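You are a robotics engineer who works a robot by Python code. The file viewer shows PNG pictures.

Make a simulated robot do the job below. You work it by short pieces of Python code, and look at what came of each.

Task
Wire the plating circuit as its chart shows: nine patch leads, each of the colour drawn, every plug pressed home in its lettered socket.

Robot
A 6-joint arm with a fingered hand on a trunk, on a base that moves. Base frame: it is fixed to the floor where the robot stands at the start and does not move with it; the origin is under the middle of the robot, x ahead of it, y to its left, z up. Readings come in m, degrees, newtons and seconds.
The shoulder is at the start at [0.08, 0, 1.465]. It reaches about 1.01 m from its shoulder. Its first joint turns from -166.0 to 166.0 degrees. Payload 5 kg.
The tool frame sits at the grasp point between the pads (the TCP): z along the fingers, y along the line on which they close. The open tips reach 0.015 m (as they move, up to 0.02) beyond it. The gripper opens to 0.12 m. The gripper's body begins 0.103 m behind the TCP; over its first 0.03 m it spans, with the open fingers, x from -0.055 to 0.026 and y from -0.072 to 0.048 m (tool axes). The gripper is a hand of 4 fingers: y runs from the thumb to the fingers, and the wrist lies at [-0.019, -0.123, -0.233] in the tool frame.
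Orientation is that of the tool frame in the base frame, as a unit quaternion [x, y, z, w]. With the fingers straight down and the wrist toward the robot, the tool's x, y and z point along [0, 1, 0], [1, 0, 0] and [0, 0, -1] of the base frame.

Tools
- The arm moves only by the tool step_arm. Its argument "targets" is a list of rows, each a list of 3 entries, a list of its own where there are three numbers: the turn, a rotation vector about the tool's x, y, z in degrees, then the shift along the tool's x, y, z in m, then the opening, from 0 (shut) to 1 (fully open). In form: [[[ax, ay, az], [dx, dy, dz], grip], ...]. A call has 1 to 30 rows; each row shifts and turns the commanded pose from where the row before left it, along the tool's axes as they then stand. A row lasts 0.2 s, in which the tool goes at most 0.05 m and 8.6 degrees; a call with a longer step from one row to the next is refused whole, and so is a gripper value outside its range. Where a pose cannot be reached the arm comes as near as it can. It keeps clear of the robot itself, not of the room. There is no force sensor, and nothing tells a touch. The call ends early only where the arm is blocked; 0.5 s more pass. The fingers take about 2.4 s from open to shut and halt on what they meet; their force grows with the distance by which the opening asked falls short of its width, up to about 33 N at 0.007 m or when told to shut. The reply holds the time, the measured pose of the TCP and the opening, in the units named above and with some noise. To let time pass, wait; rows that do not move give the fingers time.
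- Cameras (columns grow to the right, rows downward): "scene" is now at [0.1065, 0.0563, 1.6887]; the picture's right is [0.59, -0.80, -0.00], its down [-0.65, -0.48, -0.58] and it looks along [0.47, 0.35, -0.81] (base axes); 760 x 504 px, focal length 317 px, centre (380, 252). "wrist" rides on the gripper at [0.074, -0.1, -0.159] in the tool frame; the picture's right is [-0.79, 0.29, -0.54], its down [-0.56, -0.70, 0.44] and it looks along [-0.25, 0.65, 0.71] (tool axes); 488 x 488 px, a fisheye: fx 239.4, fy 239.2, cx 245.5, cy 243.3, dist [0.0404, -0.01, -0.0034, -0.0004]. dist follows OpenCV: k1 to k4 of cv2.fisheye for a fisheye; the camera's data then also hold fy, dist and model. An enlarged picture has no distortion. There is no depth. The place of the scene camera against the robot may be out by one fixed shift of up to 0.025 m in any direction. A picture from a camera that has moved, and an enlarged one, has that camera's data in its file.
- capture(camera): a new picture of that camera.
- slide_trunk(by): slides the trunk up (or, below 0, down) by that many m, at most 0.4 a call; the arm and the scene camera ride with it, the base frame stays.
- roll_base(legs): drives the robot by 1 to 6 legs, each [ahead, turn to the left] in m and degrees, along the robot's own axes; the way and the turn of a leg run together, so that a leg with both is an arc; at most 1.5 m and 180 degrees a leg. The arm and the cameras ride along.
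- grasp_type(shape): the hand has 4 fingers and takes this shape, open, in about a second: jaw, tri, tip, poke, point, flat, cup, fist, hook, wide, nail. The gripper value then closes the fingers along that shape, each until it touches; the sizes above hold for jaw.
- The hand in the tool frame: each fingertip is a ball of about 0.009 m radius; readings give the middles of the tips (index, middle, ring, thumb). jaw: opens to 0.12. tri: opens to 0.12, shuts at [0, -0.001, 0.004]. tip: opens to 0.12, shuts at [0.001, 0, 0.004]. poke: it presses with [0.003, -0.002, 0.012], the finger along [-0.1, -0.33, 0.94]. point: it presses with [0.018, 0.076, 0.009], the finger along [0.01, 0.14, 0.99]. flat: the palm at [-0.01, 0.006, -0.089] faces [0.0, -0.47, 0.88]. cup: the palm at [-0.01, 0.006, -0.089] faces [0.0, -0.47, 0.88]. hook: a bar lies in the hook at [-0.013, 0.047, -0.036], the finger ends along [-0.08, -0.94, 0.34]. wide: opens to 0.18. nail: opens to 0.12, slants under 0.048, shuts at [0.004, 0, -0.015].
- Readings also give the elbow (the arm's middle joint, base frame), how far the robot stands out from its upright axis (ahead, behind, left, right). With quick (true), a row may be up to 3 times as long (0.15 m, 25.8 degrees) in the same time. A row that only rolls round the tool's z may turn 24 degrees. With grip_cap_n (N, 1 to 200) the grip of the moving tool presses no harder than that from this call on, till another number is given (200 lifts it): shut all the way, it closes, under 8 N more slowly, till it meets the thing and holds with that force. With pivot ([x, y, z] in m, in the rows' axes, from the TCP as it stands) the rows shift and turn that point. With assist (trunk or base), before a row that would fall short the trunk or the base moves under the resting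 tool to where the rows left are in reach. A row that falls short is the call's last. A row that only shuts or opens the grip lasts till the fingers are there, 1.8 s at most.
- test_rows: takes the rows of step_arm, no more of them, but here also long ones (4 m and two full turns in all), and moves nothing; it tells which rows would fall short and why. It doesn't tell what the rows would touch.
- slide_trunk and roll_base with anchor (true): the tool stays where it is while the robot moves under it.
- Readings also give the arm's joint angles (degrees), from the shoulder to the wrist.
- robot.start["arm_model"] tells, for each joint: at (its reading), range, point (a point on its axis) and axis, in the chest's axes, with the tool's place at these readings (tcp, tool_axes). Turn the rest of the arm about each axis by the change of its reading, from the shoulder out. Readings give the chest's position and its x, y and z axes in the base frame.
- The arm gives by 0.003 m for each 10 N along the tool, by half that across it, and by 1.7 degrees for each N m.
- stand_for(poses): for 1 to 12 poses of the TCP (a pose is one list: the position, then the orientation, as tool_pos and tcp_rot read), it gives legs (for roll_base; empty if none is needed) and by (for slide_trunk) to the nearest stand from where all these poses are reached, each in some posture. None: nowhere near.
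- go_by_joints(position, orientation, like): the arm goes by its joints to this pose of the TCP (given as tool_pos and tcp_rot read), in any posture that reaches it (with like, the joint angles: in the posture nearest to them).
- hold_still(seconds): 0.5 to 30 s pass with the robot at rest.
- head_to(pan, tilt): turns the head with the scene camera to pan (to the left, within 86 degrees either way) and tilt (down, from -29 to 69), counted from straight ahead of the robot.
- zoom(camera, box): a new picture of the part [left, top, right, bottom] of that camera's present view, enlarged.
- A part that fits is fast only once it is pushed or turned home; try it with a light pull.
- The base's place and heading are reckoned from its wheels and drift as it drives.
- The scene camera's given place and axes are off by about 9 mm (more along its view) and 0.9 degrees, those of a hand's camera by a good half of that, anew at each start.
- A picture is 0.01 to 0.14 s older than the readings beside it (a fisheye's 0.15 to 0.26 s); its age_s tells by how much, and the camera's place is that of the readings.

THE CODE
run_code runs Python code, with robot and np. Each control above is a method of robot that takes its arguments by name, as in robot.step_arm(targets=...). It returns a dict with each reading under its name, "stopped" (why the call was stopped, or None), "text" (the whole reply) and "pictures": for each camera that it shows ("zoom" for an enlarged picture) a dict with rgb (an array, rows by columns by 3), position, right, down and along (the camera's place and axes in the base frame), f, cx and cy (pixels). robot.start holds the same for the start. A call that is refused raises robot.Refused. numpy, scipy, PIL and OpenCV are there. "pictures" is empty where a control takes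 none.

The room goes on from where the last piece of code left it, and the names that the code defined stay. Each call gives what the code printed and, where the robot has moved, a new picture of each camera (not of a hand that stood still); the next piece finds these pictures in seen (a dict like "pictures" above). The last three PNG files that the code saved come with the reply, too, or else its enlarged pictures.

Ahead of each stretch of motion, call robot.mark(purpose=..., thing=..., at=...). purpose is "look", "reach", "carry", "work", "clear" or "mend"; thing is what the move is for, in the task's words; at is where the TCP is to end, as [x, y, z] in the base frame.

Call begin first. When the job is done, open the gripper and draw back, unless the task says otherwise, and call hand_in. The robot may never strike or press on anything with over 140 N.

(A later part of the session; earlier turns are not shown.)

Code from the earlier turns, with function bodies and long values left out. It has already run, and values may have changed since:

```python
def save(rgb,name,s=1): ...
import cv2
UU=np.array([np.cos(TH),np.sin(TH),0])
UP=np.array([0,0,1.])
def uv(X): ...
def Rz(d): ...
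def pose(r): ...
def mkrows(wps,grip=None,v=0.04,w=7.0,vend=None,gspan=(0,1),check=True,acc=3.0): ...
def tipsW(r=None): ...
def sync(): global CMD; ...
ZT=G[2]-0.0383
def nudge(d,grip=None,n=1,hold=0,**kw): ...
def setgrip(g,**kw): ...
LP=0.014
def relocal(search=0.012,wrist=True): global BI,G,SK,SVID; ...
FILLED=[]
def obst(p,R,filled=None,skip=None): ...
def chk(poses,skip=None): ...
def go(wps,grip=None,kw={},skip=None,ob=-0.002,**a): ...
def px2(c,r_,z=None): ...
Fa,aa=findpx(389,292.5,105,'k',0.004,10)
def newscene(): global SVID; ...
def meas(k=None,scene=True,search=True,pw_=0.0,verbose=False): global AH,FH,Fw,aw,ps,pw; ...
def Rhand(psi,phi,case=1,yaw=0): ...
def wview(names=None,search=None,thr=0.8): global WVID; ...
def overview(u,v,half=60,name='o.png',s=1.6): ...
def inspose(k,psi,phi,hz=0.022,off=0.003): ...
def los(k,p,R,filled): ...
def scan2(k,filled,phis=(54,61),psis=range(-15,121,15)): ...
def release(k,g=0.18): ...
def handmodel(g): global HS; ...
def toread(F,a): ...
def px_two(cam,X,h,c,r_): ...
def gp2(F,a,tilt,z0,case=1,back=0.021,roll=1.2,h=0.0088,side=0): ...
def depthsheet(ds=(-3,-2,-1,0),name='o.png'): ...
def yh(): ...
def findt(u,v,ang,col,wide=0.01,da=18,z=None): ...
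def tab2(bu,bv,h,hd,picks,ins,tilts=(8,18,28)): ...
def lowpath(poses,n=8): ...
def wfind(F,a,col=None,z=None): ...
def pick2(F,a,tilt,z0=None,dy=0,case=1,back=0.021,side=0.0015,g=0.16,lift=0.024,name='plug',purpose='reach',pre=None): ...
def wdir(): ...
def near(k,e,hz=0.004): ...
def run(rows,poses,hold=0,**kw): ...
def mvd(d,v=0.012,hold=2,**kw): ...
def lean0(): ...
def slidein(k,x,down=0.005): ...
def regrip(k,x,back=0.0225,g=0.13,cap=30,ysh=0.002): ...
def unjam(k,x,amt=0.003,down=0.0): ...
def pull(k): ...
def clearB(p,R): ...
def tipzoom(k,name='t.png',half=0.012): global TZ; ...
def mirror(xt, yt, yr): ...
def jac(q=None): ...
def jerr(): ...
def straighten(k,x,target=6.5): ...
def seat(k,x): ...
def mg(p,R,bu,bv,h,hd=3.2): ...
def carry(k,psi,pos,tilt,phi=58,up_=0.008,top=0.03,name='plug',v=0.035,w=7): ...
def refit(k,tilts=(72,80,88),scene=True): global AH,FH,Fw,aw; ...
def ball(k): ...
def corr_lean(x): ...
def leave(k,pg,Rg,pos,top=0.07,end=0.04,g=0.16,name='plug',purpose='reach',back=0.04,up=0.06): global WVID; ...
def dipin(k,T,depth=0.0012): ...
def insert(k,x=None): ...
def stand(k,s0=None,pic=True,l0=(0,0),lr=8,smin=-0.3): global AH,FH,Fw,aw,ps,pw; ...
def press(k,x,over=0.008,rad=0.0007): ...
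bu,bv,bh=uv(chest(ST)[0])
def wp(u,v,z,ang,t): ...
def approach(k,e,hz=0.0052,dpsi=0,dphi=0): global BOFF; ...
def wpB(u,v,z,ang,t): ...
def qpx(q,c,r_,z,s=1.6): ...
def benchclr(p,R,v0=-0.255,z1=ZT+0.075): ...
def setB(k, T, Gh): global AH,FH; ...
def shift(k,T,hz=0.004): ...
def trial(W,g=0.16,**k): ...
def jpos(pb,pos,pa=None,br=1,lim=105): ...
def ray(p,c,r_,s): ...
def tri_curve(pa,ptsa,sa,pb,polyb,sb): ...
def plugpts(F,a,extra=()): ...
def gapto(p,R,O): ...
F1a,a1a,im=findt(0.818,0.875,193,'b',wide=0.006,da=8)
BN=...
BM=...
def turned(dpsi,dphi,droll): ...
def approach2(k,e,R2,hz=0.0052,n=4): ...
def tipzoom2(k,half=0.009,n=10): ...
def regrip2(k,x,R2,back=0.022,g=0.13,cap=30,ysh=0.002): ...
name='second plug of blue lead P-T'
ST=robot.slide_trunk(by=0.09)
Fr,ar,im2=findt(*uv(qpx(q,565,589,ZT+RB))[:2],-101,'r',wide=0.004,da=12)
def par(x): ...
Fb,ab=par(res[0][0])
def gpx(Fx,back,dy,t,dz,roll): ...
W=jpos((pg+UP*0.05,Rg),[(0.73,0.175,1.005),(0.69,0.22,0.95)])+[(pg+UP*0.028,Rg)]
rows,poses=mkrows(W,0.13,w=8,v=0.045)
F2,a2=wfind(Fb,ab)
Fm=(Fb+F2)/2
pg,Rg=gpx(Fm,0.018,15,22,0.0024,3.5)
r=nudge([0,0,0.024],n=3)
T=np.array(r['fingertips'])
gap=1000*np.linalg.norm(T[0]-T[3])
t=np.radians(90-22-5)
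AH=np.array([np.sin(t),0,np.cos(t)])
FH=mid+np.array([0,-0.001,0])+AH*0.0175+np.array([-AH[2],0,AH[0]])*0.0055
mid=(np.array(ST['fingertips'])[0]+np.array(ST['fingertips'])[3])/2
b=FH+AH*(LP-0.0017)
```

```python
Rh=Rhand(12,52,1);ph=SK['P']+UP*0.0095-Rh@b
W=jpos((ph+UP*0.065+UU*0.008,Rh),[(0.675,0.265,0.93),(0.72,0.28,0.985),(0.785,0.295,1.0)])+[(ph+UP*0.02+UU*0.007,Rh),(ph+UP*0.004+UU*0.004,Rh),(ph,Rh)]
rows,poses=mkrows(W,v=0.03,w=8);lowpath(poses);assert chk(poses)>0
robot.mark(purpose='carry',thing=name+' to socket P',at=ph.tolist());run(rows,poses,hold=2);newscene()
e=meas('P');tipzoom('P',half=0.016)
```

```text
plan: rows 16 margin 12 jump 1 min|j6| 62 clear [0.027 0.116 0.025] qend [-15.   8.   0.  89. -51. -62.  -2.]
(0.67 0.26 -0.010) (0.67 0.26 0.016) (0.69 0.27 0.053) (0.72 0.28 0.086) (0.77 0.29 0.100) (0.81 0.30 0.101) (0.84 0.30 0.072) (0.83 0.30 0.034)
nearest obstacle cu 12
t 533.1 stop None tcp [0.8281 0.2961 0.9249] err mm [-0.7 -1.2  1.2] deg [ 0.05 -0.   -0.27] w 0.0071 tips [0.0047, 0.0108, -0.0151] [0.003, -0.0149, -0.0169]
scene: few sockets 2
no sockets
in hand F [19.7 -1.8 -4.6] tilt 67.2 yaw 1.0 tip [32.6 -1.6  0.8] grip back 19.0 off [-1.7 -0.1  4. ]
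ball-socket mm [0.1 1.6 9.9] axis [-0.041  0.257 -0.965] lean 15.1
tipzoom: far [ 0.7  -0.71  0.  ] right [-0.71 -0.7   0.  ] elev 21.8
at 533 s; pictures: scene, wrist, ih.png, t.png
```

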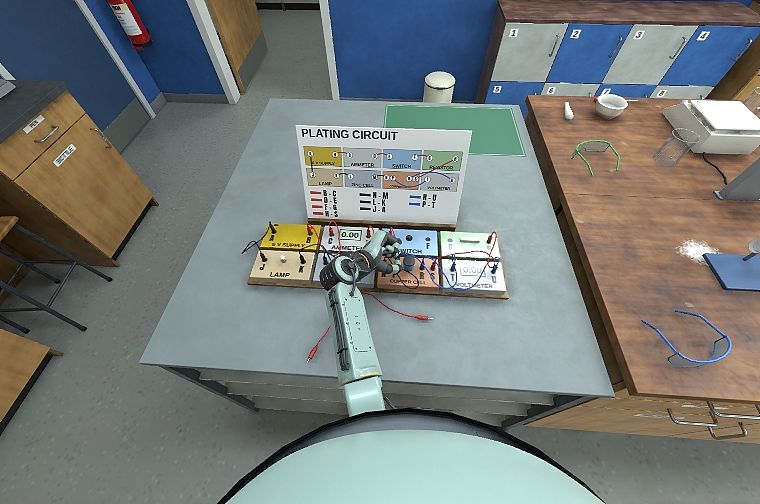

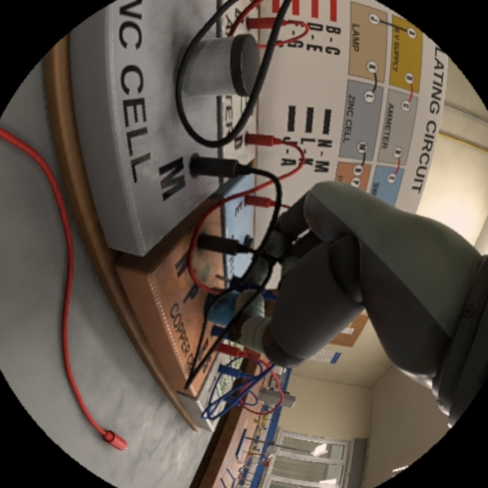

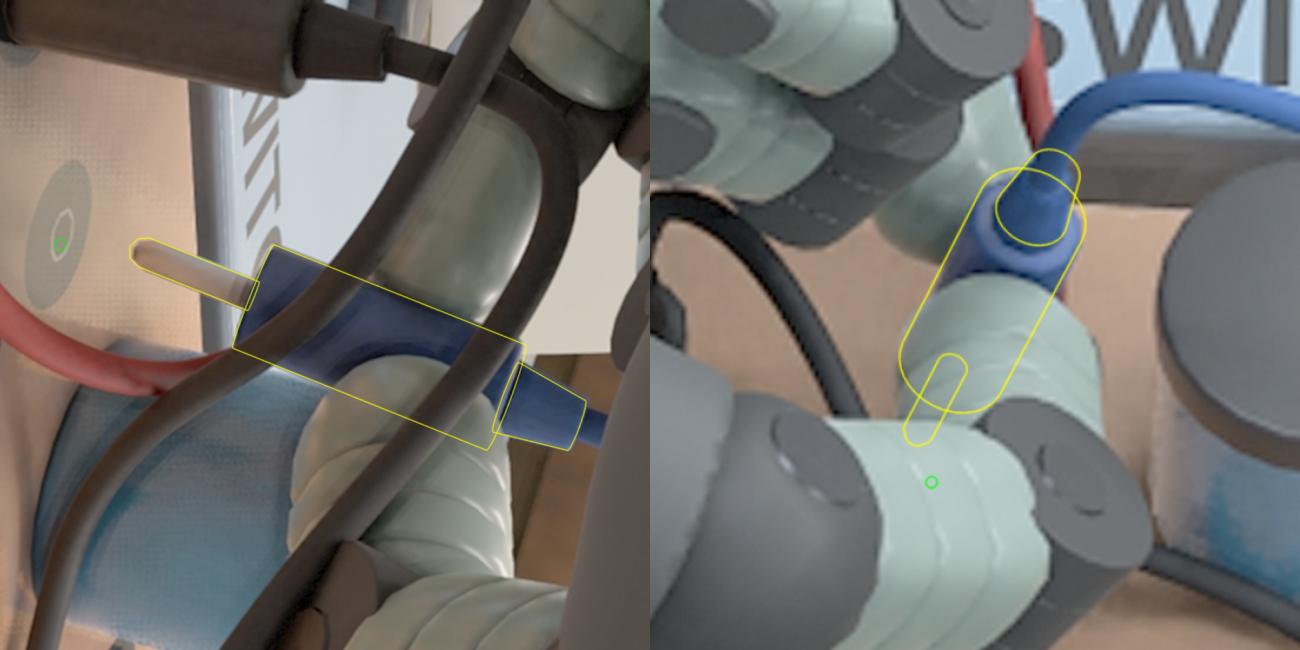

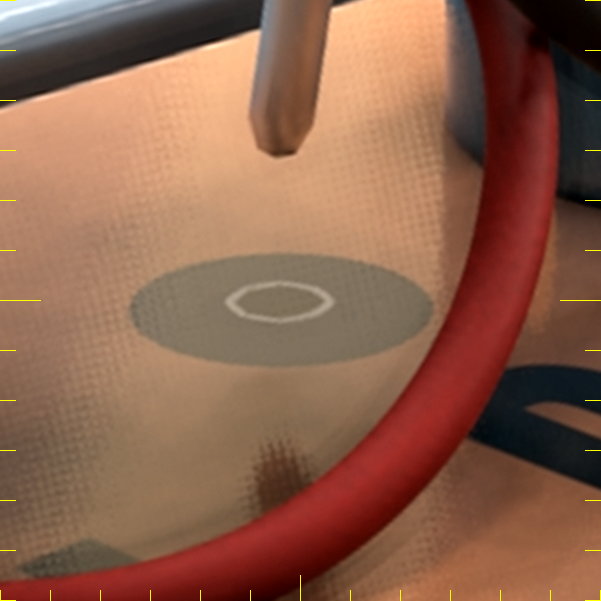

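```python
T=mirror(298,147,430)
robot.mark(purpose='work',thing='plug into socket P',at=(pose(ST)[0]-T-UP*0.013).tolist())
shift('P',T,0.004)
```

```text
by mirror: far 1.4 right -0.1 ball height 9.8 [ 1.  -0.9  9.8]
t 534.0 stop None tcp [0.8287 0.2968 0.9194] err mm [ 0.9 -1.5  1.5] deg [-0.04  0.05 -0.23] w 0.0071 tips [0.0047, 0.0108, -0.0151] [0.003, -0.0149, -0.0169]
   asked [-1.   0.9 -5.8] went [ 0.7  0.7 -5.5]
no sockets
tipzoom: far [ 0.7  -0.71  0.  ] right [-0.71 -0.7   0.  ] elev 20.2
at 534 s; pictures: scene, wrist, t.png
```

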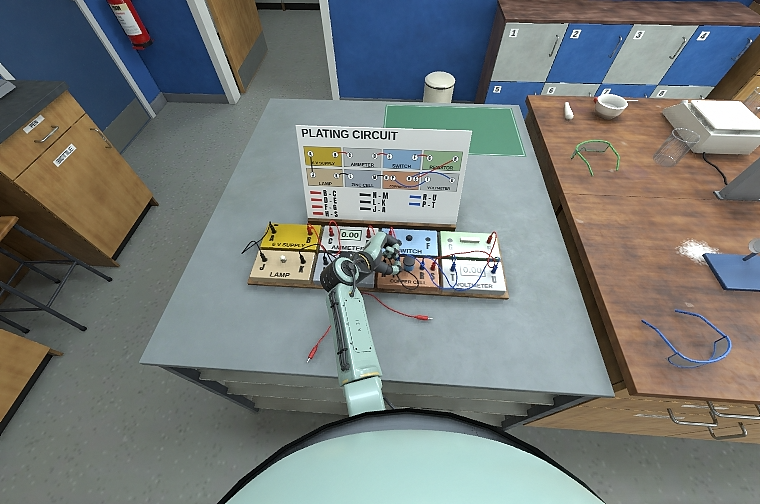

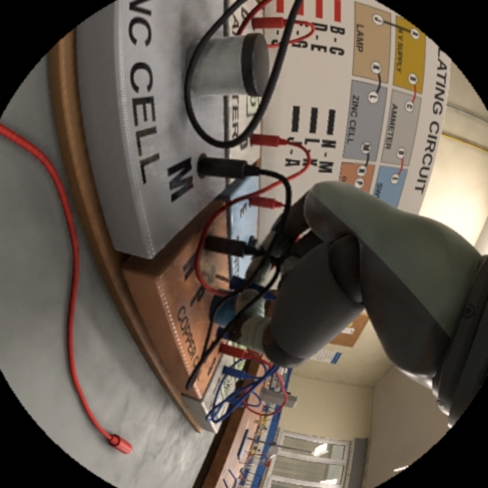

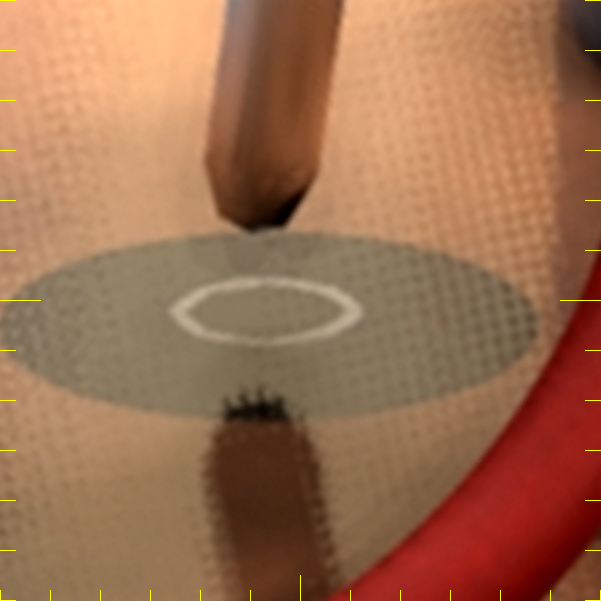

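```python
T=mirror(293,206,367);dipin('P',T,depth=0.0015)
```

```text
by mirror: far 1.1 right -0.2 ball height 4.2 [ 1.  -0.7  4.2]
t 534.9 stop None tcp [0.8283 0.2978 0.9134] err mm [ 1.5 -1.1  1.2] deg [-0.04  0.05 -0.23] w 0.0071 tips [0.0047, 0.0108, -0.0151] [0.003, -0.0149, -0.0169]
   asked [-1.   0.7 -5.7] went [-0.4  1.  -6. ]
no sockets
tipzoom: far [ 0.71 -0.71  0.  ] right [-0.71 -0.71  0.  ] elev 19.1
at 535 s; pictures: scene, wrist, t.png
```

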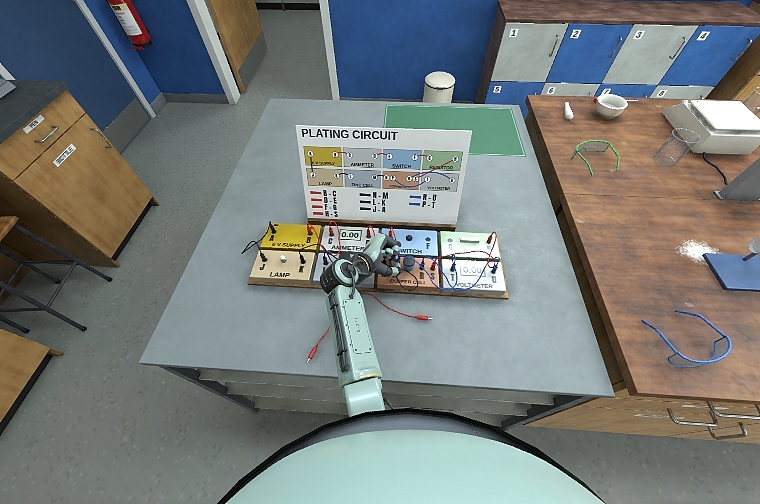

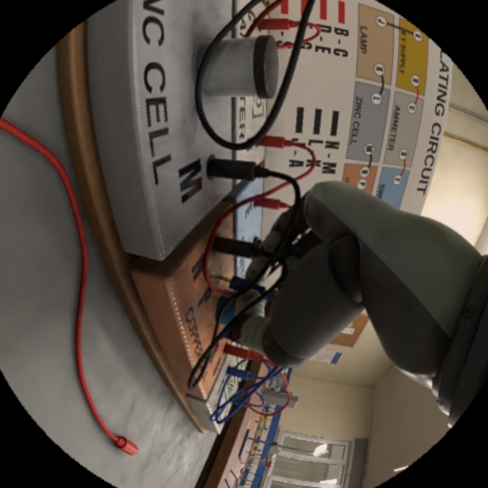

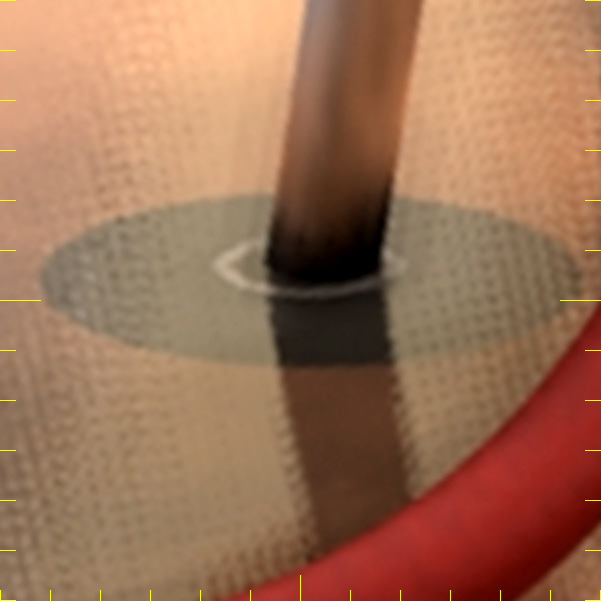

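```python
wview.__defaults__=(None,0.004,0.62)
x=stand('P',11.5,l0=lean0(),lr=6)
```

```text
no sockets
in hand F [18.7 -0.9 -3.4] tilt 60.7 yaw 4.7 tip [30.8  0.3  3.5] grip back 19.1 off [-1.8 -0.4  3.3]
pin showing 12.4 mm, top leans fwd -2.8 left -9.4 deg [-0.1 -0.3] score 50.6
at 535 s; pictures: ih.png
```

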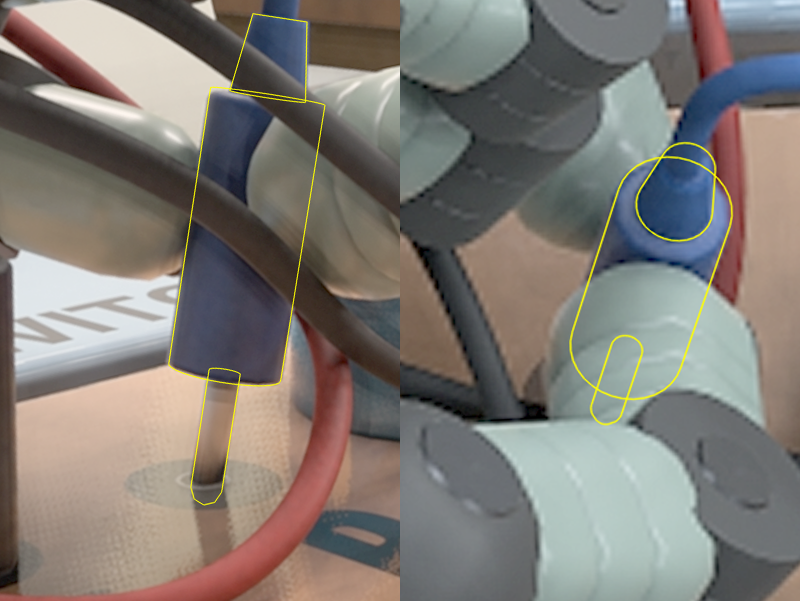

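```python
x=straighten('P',x)
print({k_:round(v_*1000,1) for k_,v_ in obst(*pose(ST)).items() if v_<0.02})
```

```text
shift [1.8 5.8 0. ] down 6.7
nearest obstacle N 5
t 536.0 stop None tcp [0.8306 0.3015 0.9079] err mm [ 2.  -3.2  1.9] deg [-0.08  0.14 -0.1 ] w 0.0044 tips [0.006, 0.0099, -0.0133] [0.0022, -0.0129, -0.0168]
no sockets
in hand F [15.9 -2.1 -0.3] tilt 53.6 yaw -3.6 tip [27.1 -3.   8. ] grip back 18.2 off [-2.9  0.5  4. ]
pin showing 6.1 mm, top leans fwd 3.8 left -0.9 deg [0.3 0.3] score 49.6
{'cu': np.float64(14.0), 'N': np.float64(9.0), 'M': np.float64(19.9)}
at 536 s; pictures: scene, wrist, ih.png
```

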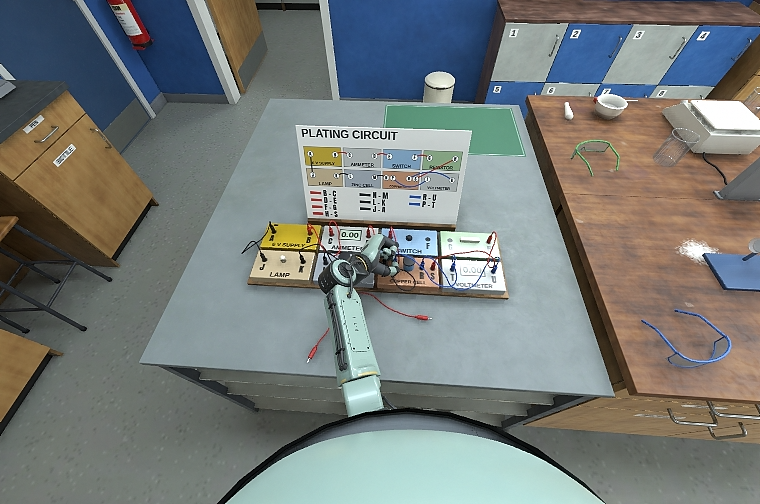

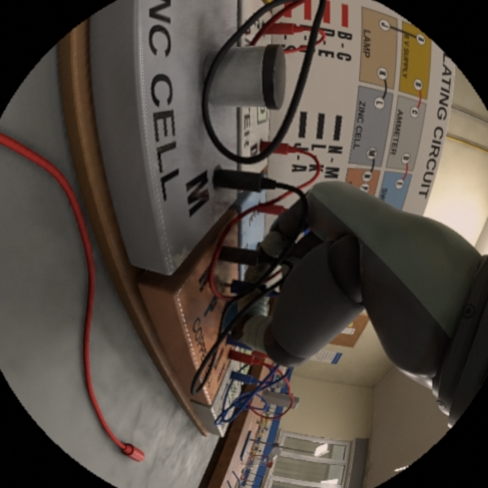

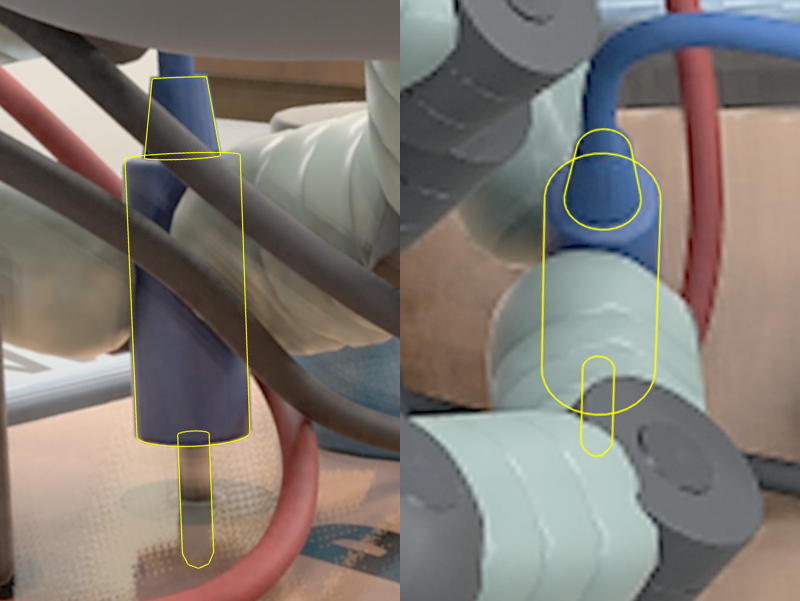

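```python
x=regrip('P',x,back=0.0225,g=0.125);T=np.array(ST['fingertips']);gap=np.linalg.norm(T[0]-T[3])*1000;print(gap)
if 21<gap<27.5 and np.hypot(x[1],x[2])<6 and x[0]<9: x=press('P',x)
```

```text
t 538.9 stop None tcp [0.8305 0.2956 0.9142] err mm [ 3.8 -2.3  1. ] deg [ 0.16  0.01 -0.04] w 0.0069 tips [0.0064, 0.0101, -0.015] [0.0025, -0.014, -0.0176]
   asked [-1.9 -6.8  7.2] went [-0.1 -5.9  6.3]
no sockets
in hand F [24.3 -1.2 -4. ] tilt 54.3 yaw 2.6 tip [35.7 -0.5  4.2] grip back 23.3 off [ 0.9 -0.3 -1.3]
pin showing 5.7 mm, top leans fwd -2.1 left -2.7 deg [-0.8 -0.4] score 43.8
24.551578360667566
t 540.2 stop None tcp [0.8298 0.2981 0.9079] err mm [ 1.9 -1.6  7.8] deg [-0.34  0.14  0.31] w 0.0074 tips [0.0053, 0.0107, -0.0148] [0.0008, -0.0114, -0.0192]
no sockets
in hand F [21.  -2.4 -2.5] tilt 51.8 yaw -5.0 tip [32.  -3.6  6.1] grip back 23.2 off [-0.2  0.   0.2]
pin showing 3.4 mm, top leans fwd 4.3 left 1.1 deg [0.1 0.1] score 43.4
tipzoom: far [ 0.7  -0.72  0.  ] right [-0.72 -0.7   0.  ] elev 17.0
at 540 s; pictures: scene, wrist, ih.png, t.png
```

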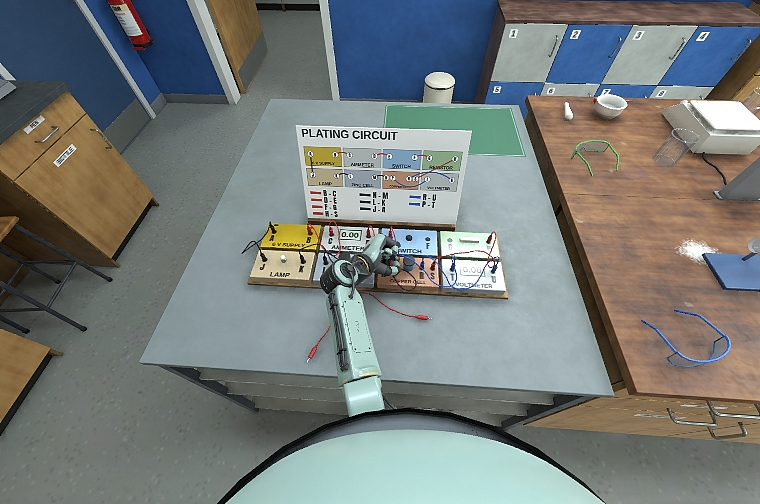

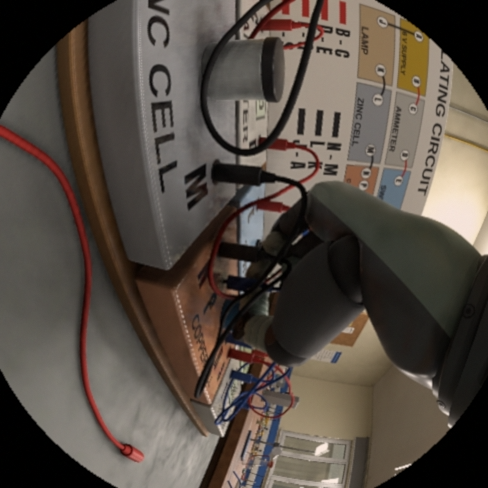

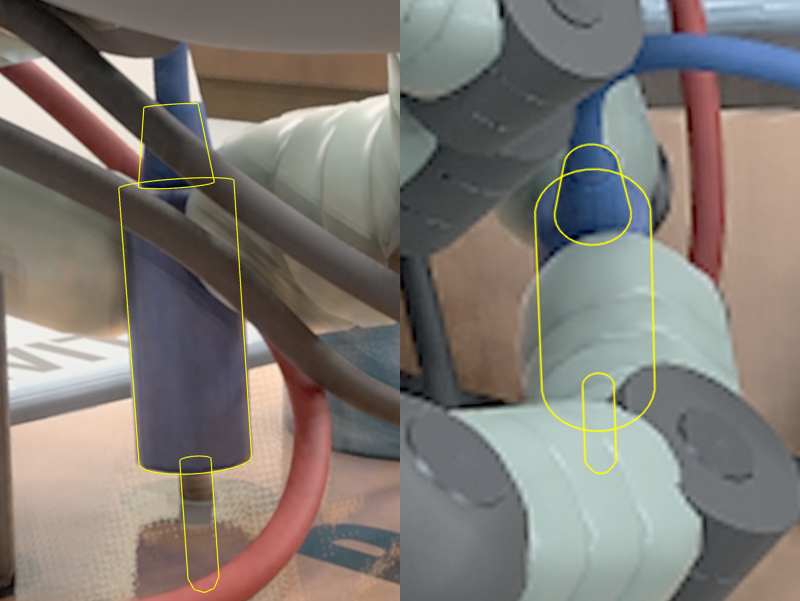

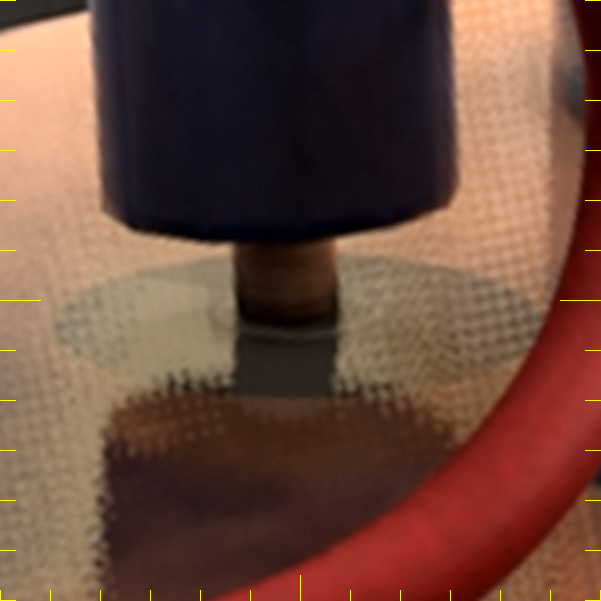

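```python
print(uv(corr_lean(x))*1000)
x=unjam('P',x,0.0025,0.0015)
```

```text
[-2.254  -0.6426 -0.    ]
t 541.1 stop None tcp [0.8295 0.2985 0.9046] err mm [ 3.9 -0.5  6. ] deg [-0.37  0.29  0.33] w 0.0073 tips [0.0049, 0.0117, -0.0146] [0.0023, -0.0116, -0.0184]
   asked [-2.4 -0.7 -1.5] went [-0.3  0.4 -3.3]
no sockets
in hand F [17.4 -1.2 -5.8] tilt 50.8 yaw 1.7 tip [28.3 -0.7  3. ] grip back 17.4 off [ 0.3 -1.7 -0.3]
pin showing 5.0 mm, top leans fwd -2.4 left 0.6 deg [0.2 0.1] score 36.3
at 541 s; pictures: scene, wrist, ih.png
```

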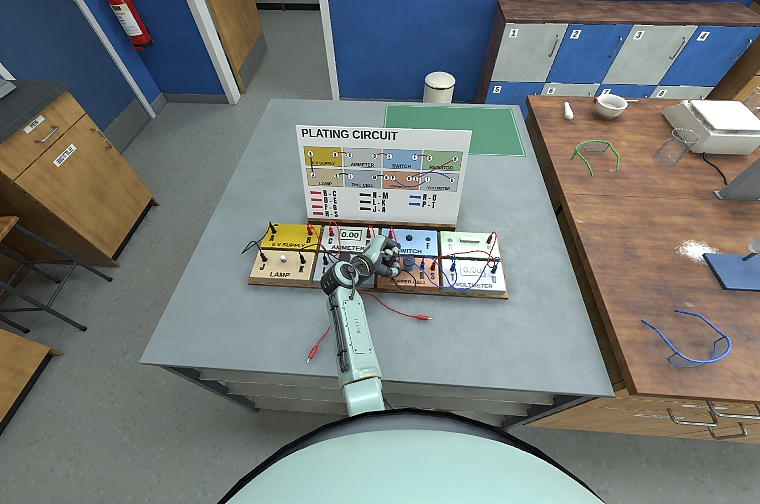

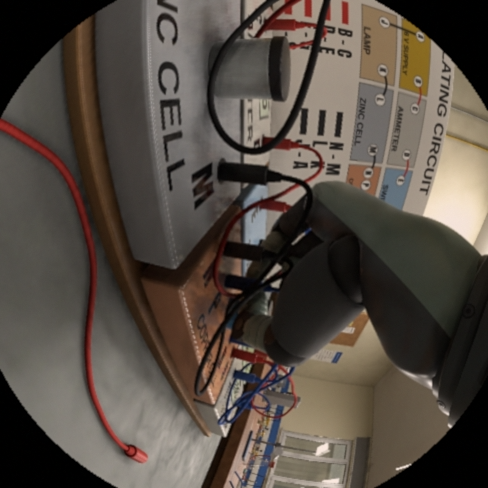

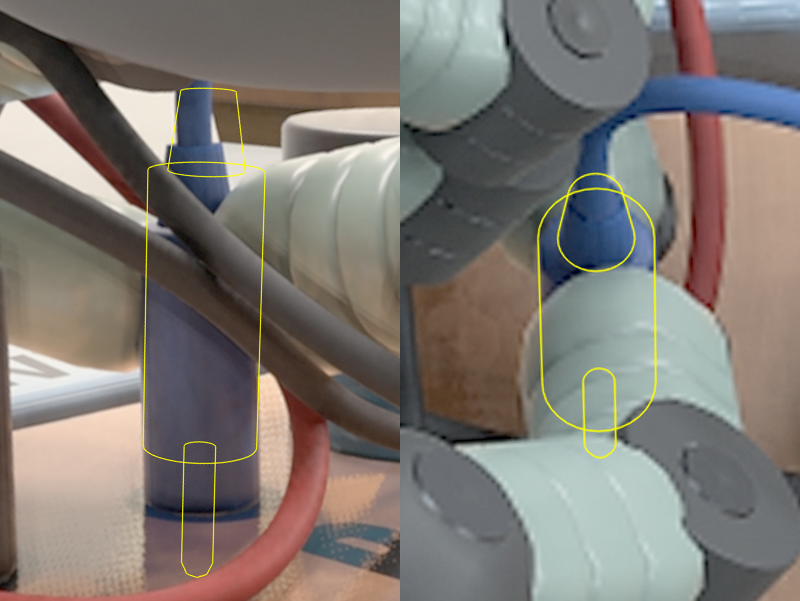

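```python
tipzoom('P','t2.png',half=0.01)
x=pull('P');tipzoom('P',half=0.01)
```

```text
tipzoom: far [ 0.7  -0.71  0.  ] right [-0.71 -0.7   0.  ] elev 16.2
t 542.8 stop None tcp [0.8282 0.2984 0.9097] err mm [ 0.3 -0.3  0.1] deg [ 0.09 -0.09 -0.4 ] w 0.006 tips [0.005, 0.0124, -0.014] [0.0043, -0.0145, -0.0162]
hand rose 5.1
no sockets
in hand F [24.3 -1.2 -1.3] tilt 56.1 yaw 0.4 tip [35.9 -1.1  6.5] grip back 24.0 off [-0.3 -0.3  0.4]
pin showing 0.1 mm, top leans fwd 0.8 left -4.0 deg [-0.1  0.5] score 40.0
P holds
tipzoom: far [ 0.7  -0.71  0.  ] right [-0.71 -0.7   0.  ] elev 17.4
at 543 s; pictures: scene, wrist, t2.png, ih.png, t.png
```

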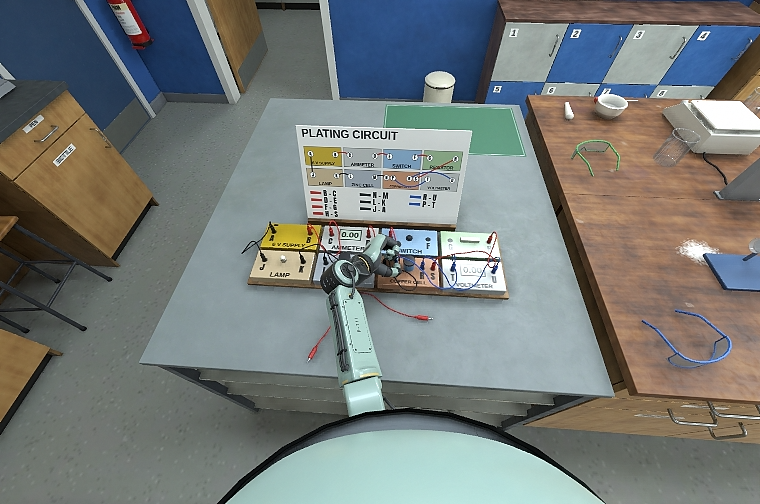

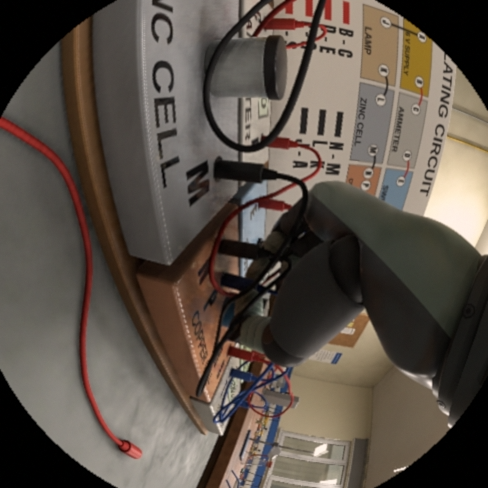

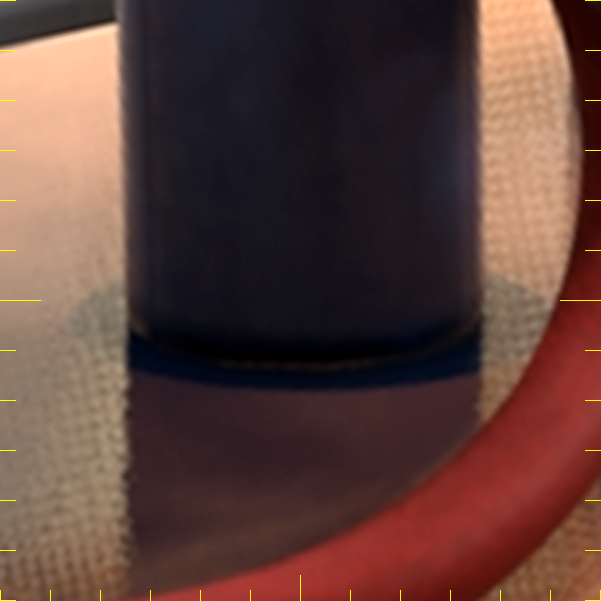

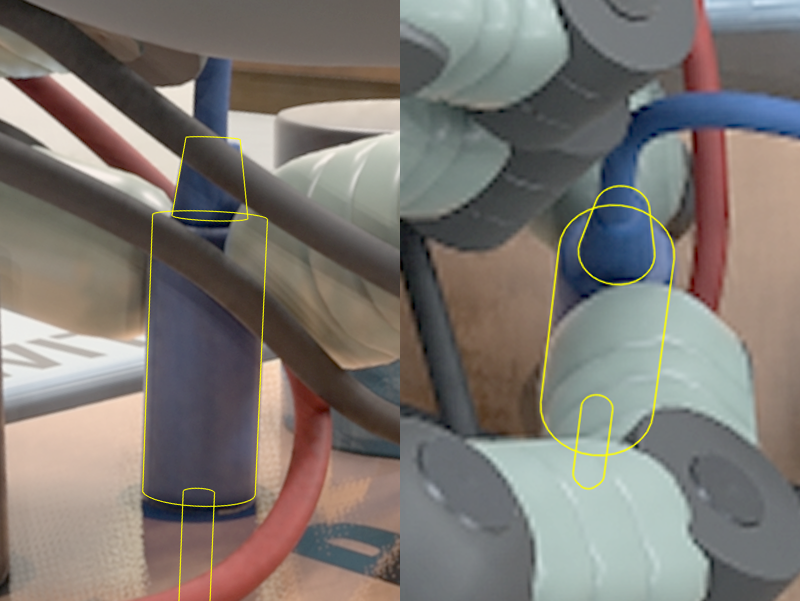

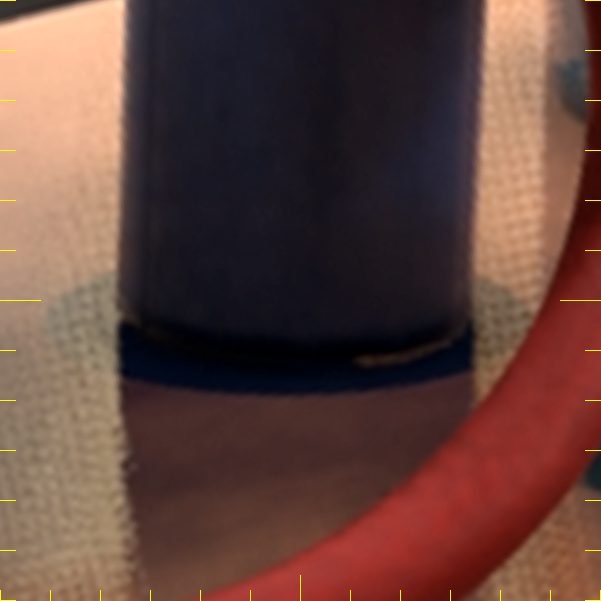

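```python
Fa,aa,im=findt(*uv(px2(309,358.5))[:2],160,'r',wide=0.006,da=15);Fr,ar,im2=findt(*uv(px2(429,318))[:2],-100,'r',wide=0.006,da=15)
save(np.hstack([cv2.resize(im,(500,500)),cv2.resize(im2,(500,500))]),'a.png')
for h in (1.48,1.55):
    for dy in (-20,-10,0,10,20):
        print(h,dy,[(t,mg(*gp2(Fa-aa*0.021,Rz(dy)@aa,t,ZT,case=1,back=0),bu,bv,h)) for t in (12,18,24)])
scan2('F',FILLED,phis=(52,58),psis=range(15,136,15));scan2('G',FILLED+['F'],phis=(52,58),psis=range(15,136,15))
scan2('G',FILLED,phis=(52,58),psis=range(15,136,15));scan2('F',FILLED+['G'],phis=(52,58),psis=range(15,136,15))
for k in 'FG':
  for h in (1.40,1.48,1.55):print(k,h,[(psi,mg(*inspose(k,psi,55),bu,bv,h).split('[')[0]) for psi in (30,45,60,75,90,105)])
```

```text
Traceback (most recent call last):
  File "code298", line 1, in <module>
    Fa,aa,im=findt(*uv(px2(309,358.5))[:2],160,'r',wide=0.006,da=15);Fr,ar,im2=findt(*uv(px2(429,318))[:2],-100,'r',wide=0.006,da=15)
                       ~~~^^^^^^^^^^^
  File "code59", line 3, in px2
    def px2(c,r_,z=None): return onz(SV(cur('scene')),(c,r_),ZT+RB if z is None else z)
                                 ~~~^^^^^^^^^^^^^^^^^^^^^^^^^^^^^^^^^^^^^^^^^^^^^^^^^^^
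  File "code3", line 30, in onz
    o,d=ray(p,uv);return o+d*(z-o[2])/d[2]
        ~~~^^^^^^
TypeError: ray() missing 2 required positional arguments: 'r_' and 's'
at 543 s; pictures: none, as the robot has not moved
```

```python
import linecache,re
src=''.join(linecache.getlines('code3'));m=re.search(r'^def ray\(.*?(?=^\S)',src,re.S|re.M);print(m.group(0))
ray4=ray;exec(m.group(0),globals());ray2=ray
def ray(p,*a):return ray2(p,*a) if len(a)==1 else ray4(p,*a)
Fa,aa,im=findt(*uv(px2(309,358.5))[:2],160,'r',wide=0.006,da=15);Fr,ar,im2=findt(*uv(px2(429,318))[:2],-100,'r',wide=0.006,da=15)
save(np.hstack([cv2.resize(im,(500,500)),cv2.resize(im2,(500,500))]),'a.png')
for h in (1.48,1.55):
    for dy in (-20,-10,0,10,20):
        print(h,dy,[(t,mg(*gp2(Fa-aa*0.021,Rz(dy)@aa,t,ZT,case=1,back=0),bu,bv,h)) for t in (12,18,24)])
scan2('F',FILLED,phis=(52,58),psis=range(15,136,15));scan2('G',FILLED+['F'],phis=(52,58),psis=range(15,136,15))
scan2('G',FILLED,phis=(52,58),psis=range(15,136,15));scan2('F',FILLED+['G'],phis=(52,58),psis=range(15,136,15))
for k in 'FG':
  for h in (1.40,1.48,1.55):print(k,h,[(psi,mg(*inspose(k,psi,55),bu,bv,h).split('[')[0]) for psi in (30,45,60,75,90,105)])
```

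```text
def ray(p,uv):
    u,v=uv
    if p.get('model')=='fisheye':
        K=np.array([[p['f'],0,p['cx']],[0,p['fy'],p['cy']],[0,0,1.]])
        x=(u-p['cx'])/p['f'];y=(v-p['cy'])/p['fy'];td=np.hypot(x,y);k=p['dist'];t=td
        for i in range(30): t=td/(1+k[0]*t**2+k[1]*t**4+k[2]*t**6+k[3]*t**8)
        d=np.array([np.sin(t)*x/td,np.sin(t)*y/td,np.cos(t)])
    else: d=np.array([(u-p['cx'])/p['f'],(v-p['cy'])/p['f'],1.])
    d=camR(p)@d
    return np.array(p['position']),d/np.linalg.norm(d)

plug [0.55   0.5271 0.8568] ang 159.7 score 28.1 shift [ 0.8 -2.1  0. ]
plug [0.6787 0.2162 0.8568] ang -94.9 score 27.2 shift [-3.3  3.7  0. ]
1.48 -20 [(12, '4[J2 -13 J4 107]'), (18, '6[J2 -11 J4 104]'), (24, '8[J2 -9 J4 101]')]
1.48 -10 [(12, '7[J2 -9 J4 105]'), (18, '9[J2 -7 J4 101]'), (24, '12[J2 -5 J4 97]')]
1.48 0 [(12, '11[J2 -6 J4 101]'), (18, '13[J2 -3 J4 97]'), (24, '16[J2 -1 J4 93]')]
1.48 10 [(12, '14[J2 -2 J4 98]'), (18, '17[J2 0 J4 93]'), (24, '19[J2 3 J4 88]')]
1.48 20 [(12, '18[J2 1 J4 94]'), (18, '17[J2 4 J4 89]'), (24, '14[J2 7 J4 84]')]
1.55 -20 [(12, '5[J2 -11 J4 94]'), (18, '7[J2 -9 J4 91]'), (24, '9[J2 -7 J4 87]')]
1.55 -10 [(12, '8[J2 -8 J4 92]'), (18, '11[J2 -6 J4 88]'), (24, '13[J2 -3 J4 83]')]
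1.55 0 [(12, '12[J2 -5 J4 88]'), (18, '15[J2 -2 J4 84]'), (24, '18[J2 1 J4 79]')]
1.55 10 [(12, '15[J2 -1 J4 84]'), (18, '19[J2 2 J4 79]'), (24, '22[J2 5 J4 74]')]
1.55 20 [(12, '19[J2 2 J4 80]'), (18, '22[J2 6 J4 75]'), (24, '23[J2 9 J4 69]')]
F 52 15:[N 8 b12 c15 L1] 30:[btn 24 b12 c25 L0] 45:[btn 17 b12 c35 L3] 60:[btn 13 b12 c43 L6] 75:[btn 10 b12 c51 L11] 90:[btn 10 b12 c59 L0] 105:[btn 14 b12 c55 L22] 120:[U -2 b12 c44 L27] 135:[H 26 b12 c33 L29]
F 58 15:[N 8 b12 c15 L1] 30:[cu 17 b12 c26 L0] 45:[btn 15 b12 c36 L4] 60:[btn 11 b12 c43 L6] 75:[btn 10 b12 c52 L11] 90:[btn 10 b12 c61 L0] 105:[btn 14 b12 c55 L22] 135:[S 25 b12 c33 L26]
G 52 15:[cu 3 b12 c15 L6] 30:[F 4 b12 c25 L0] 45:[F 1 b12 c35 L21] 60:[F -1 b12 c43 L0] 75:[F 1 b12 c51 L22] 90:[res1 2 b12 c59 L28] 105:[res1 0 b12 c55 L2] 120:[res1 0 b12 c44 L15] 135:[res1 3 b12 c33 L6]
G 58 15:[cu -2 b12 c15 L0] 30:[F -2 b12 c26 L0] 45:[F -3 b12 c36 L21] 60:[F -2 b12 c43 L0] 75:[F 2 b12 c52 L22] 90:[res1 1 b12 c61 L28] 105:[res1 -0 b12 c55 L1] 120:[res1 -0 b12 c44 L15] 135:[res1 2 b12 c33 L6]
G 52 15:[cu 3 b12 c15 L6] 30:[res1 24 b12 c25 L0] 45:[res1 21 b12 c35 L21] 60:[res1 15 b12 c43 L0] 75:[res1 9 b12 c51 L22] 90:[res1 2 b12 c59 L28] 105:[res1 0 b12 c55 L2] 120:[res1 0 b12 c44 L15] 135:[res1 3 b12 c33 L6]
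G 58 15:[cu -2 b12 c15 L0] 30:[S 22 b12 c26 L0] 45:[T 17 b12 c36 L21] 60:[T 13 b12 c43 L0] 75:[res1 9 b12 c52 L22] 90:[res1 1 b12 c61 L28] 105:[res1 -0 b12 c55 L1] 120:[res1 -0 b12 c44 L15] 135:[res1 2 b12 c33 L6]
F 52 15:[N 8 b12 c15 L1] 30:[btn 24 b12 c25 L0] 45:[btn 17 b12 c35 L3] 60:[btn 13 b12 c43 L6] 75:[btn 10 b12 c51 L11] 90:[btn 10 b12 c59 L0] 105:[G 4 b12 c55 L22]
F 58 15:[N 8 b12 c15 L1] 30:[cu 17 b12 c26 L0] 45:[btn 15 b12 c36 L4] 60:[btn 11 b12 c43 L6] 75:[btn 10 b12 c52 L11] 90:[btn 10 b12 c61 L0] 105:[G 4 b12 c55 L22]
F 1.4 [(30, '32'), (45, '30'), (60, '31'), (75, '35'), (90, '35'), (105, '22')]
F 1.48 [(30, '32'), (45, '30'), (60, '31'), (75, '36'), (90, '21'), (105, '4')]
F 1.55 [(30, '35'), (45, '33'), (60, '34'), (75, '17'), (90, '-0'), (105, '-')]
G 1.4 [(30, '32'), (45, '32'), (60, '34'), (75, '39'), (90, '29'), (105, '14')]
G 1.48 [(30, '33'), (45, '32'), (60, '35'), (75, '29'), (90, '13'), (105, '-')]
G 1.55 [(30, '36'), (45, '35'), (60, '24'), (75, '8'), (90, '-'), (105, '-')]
at 543 s; pictures: a.png
```

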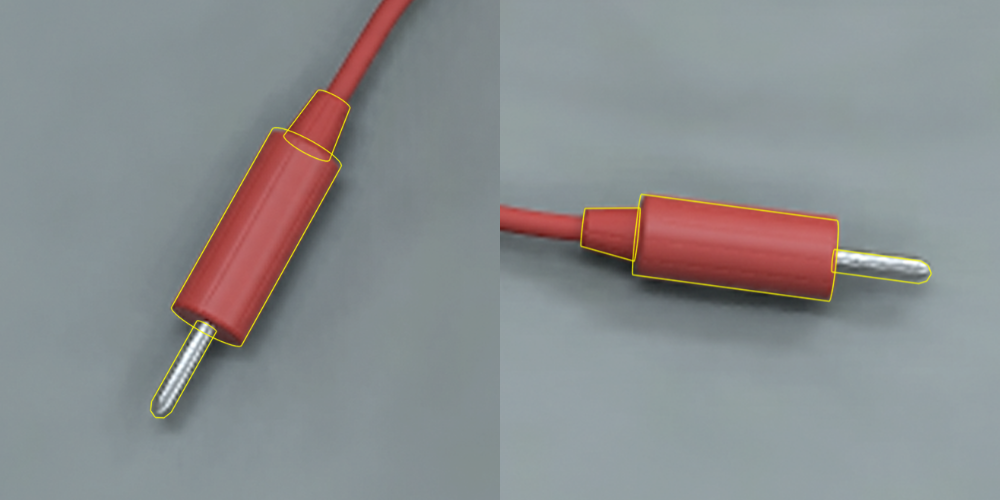

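```python
DY,TL=4,24;name='first plug of red lead F-G'
pg,Rg=gp2(Fa-aa*0.021,Rz(DY)@aa,TL,ZT,case=1,back=0)
p,R,h=release('P',g=0.16);handmodel(0.16)
p1=(p+UP*0.03,R);p2=(p+h*0.012+UP*0.085,R)
W=[p1,p2]+jpos((pg+UP*0.05,Rg),[(0.76,0.37,1.015),(0.68,0.44,0.985),(0.61,0.50,0.935)],pa=p2)+[(pg+UP*0.03,Rg)]
rows,poses=mkrows(W,0.16,w=8,v=0.045);lowpath(poses);assert chk(poses,'P')>0
robot.mark(purpose='reach',thing=name,at=pg.tolist());run(rows,poses,hold=2);sync();WVID=None
F2,a2=wfind(Fa,aa)
qG1=overview(0.86,0.19,44,'G1.png')
```

```text
t 543.9 stop None tcp [0.8274 0.2972 0.9101] err mm [-0.5 -1.5  0.5] deg [ 0.    0.08 -0.14] w 0.0202 tips [0.0043, 0.0188, -0.0144] [0.0022, -0.0211, -0.0158]
plan: rows 17 margin 10 jump 1 min|j6| 60 clear [0.018 0.119 0.017] qend [ -6.   1.   0.  96.  44. -96. -51.]
(0.83 0.30 0.025) (0.83 0.31 0.085) (0.78 0.35 0.112) (0.73 0.39 0.108) (0.68 0.44 0.086) (0.63 0.48 0.058) (0.60 0.51 0.034) (0.57 0.52 0.015) (0.57 0.52 -0.010)
nearest obstacle cu 14
t 547.7 stop None tcp [0.5707 0.5229 0.8724] err mm [ 3.9  1.3 -1.2] deg [-0.04 -0.17  0.15] w 0.0203 tips [0.0043, 0.0188, -0.0144] [0.0022, -0.0211, -0.0158]
wrist fit shift [ 0.5 -0.4  0. ] dang 1.0 score 19.5
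at 548 s; pictures: scene, wrist, b.png, G1.png
```

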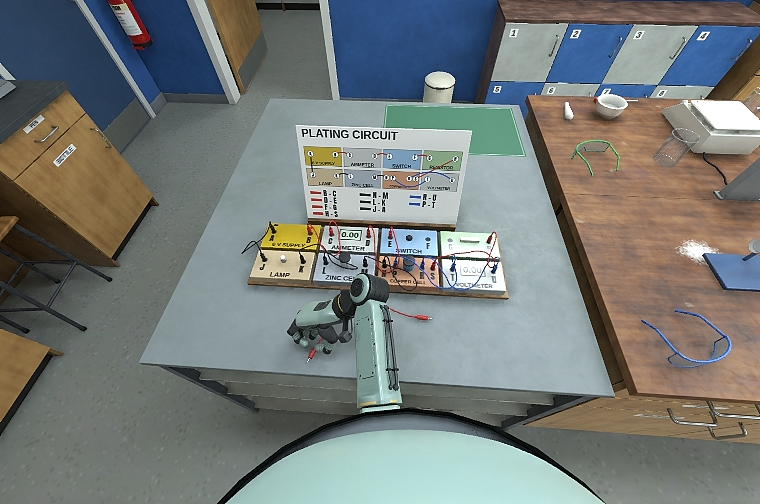

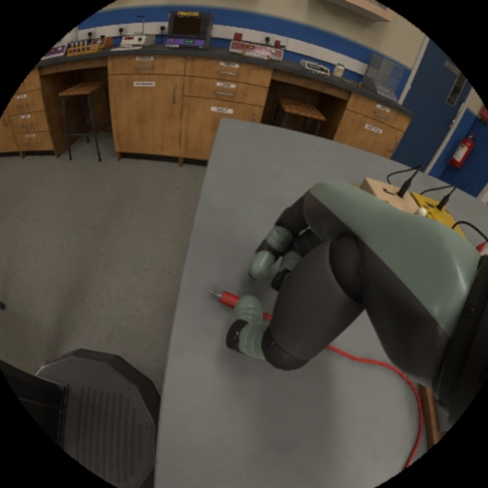

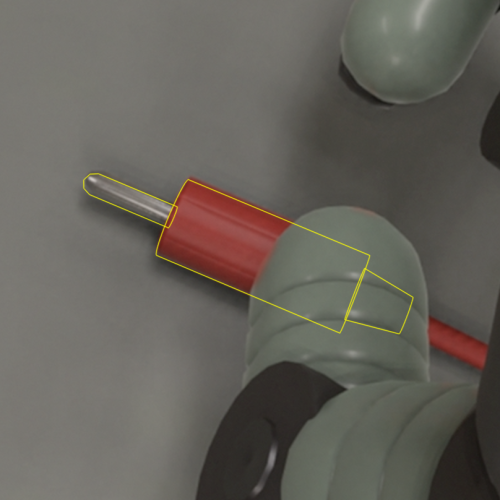

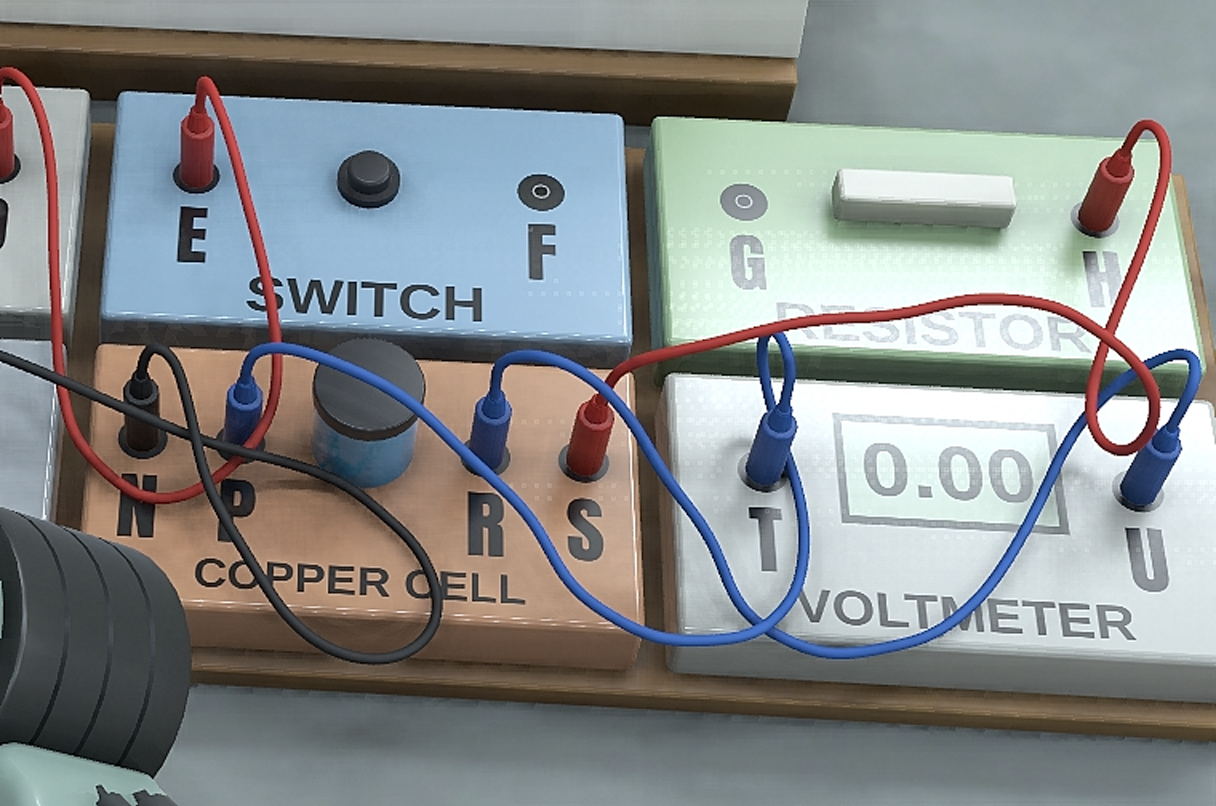

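```python
err=(pose(ST)[0]-poses[-1][0])*[1,1,0];print(uv(err)*1000)
FH,AH=pick2((Fa+F2)/2-err*0.4,aa,TL,dy=DY,case=1,g=0.15,side=0.0008,name=name)
```

```text
[ 3.8856  1.3301 -0.    ]
plan: rows 4 margin 17 jump 0 min|j6| 93 clear [ 0.     0.302 -0.002] qend [ -6.   1.   0.  91.  44. -93. -54.]
nearest obstacle zinc 147
t 548.8 stop None tcp [0.5669 0.52   0.8437] err mm [ 1.2 -1.6  0.6] deg [-0.06 -0.17  0.26] w 0.0187 tips [0.0037, 0.0181, -0.0153] [0.0036, -0.0181, -0.0171]
tips above surface [8.5 9.5] mid-plug [ 1.4 -0.3  3.2]
t 550.1 stop None tcp [0.567  0.5199 0.8432] err mm [ 1.2 -1.7  0.1] deg [-0.07 -0.29  0.26] w 0.0067 tips [0.0054, 0.0112, -0.0143] [0.0036, -0.0151, -0.018]
t 551.3 stop None tcp [0.5631 0.5202 0.867 ] err mm [-2.7 -1.4 -0.1] deg [-0.04 -0.17  0.15] w 0.0059 tips [0.0057, 0.0113, -0.014] [0.0029, -0.0147, -0.0165]
tip gap 26.3
at 551 s; pictures: scene, wrist
```

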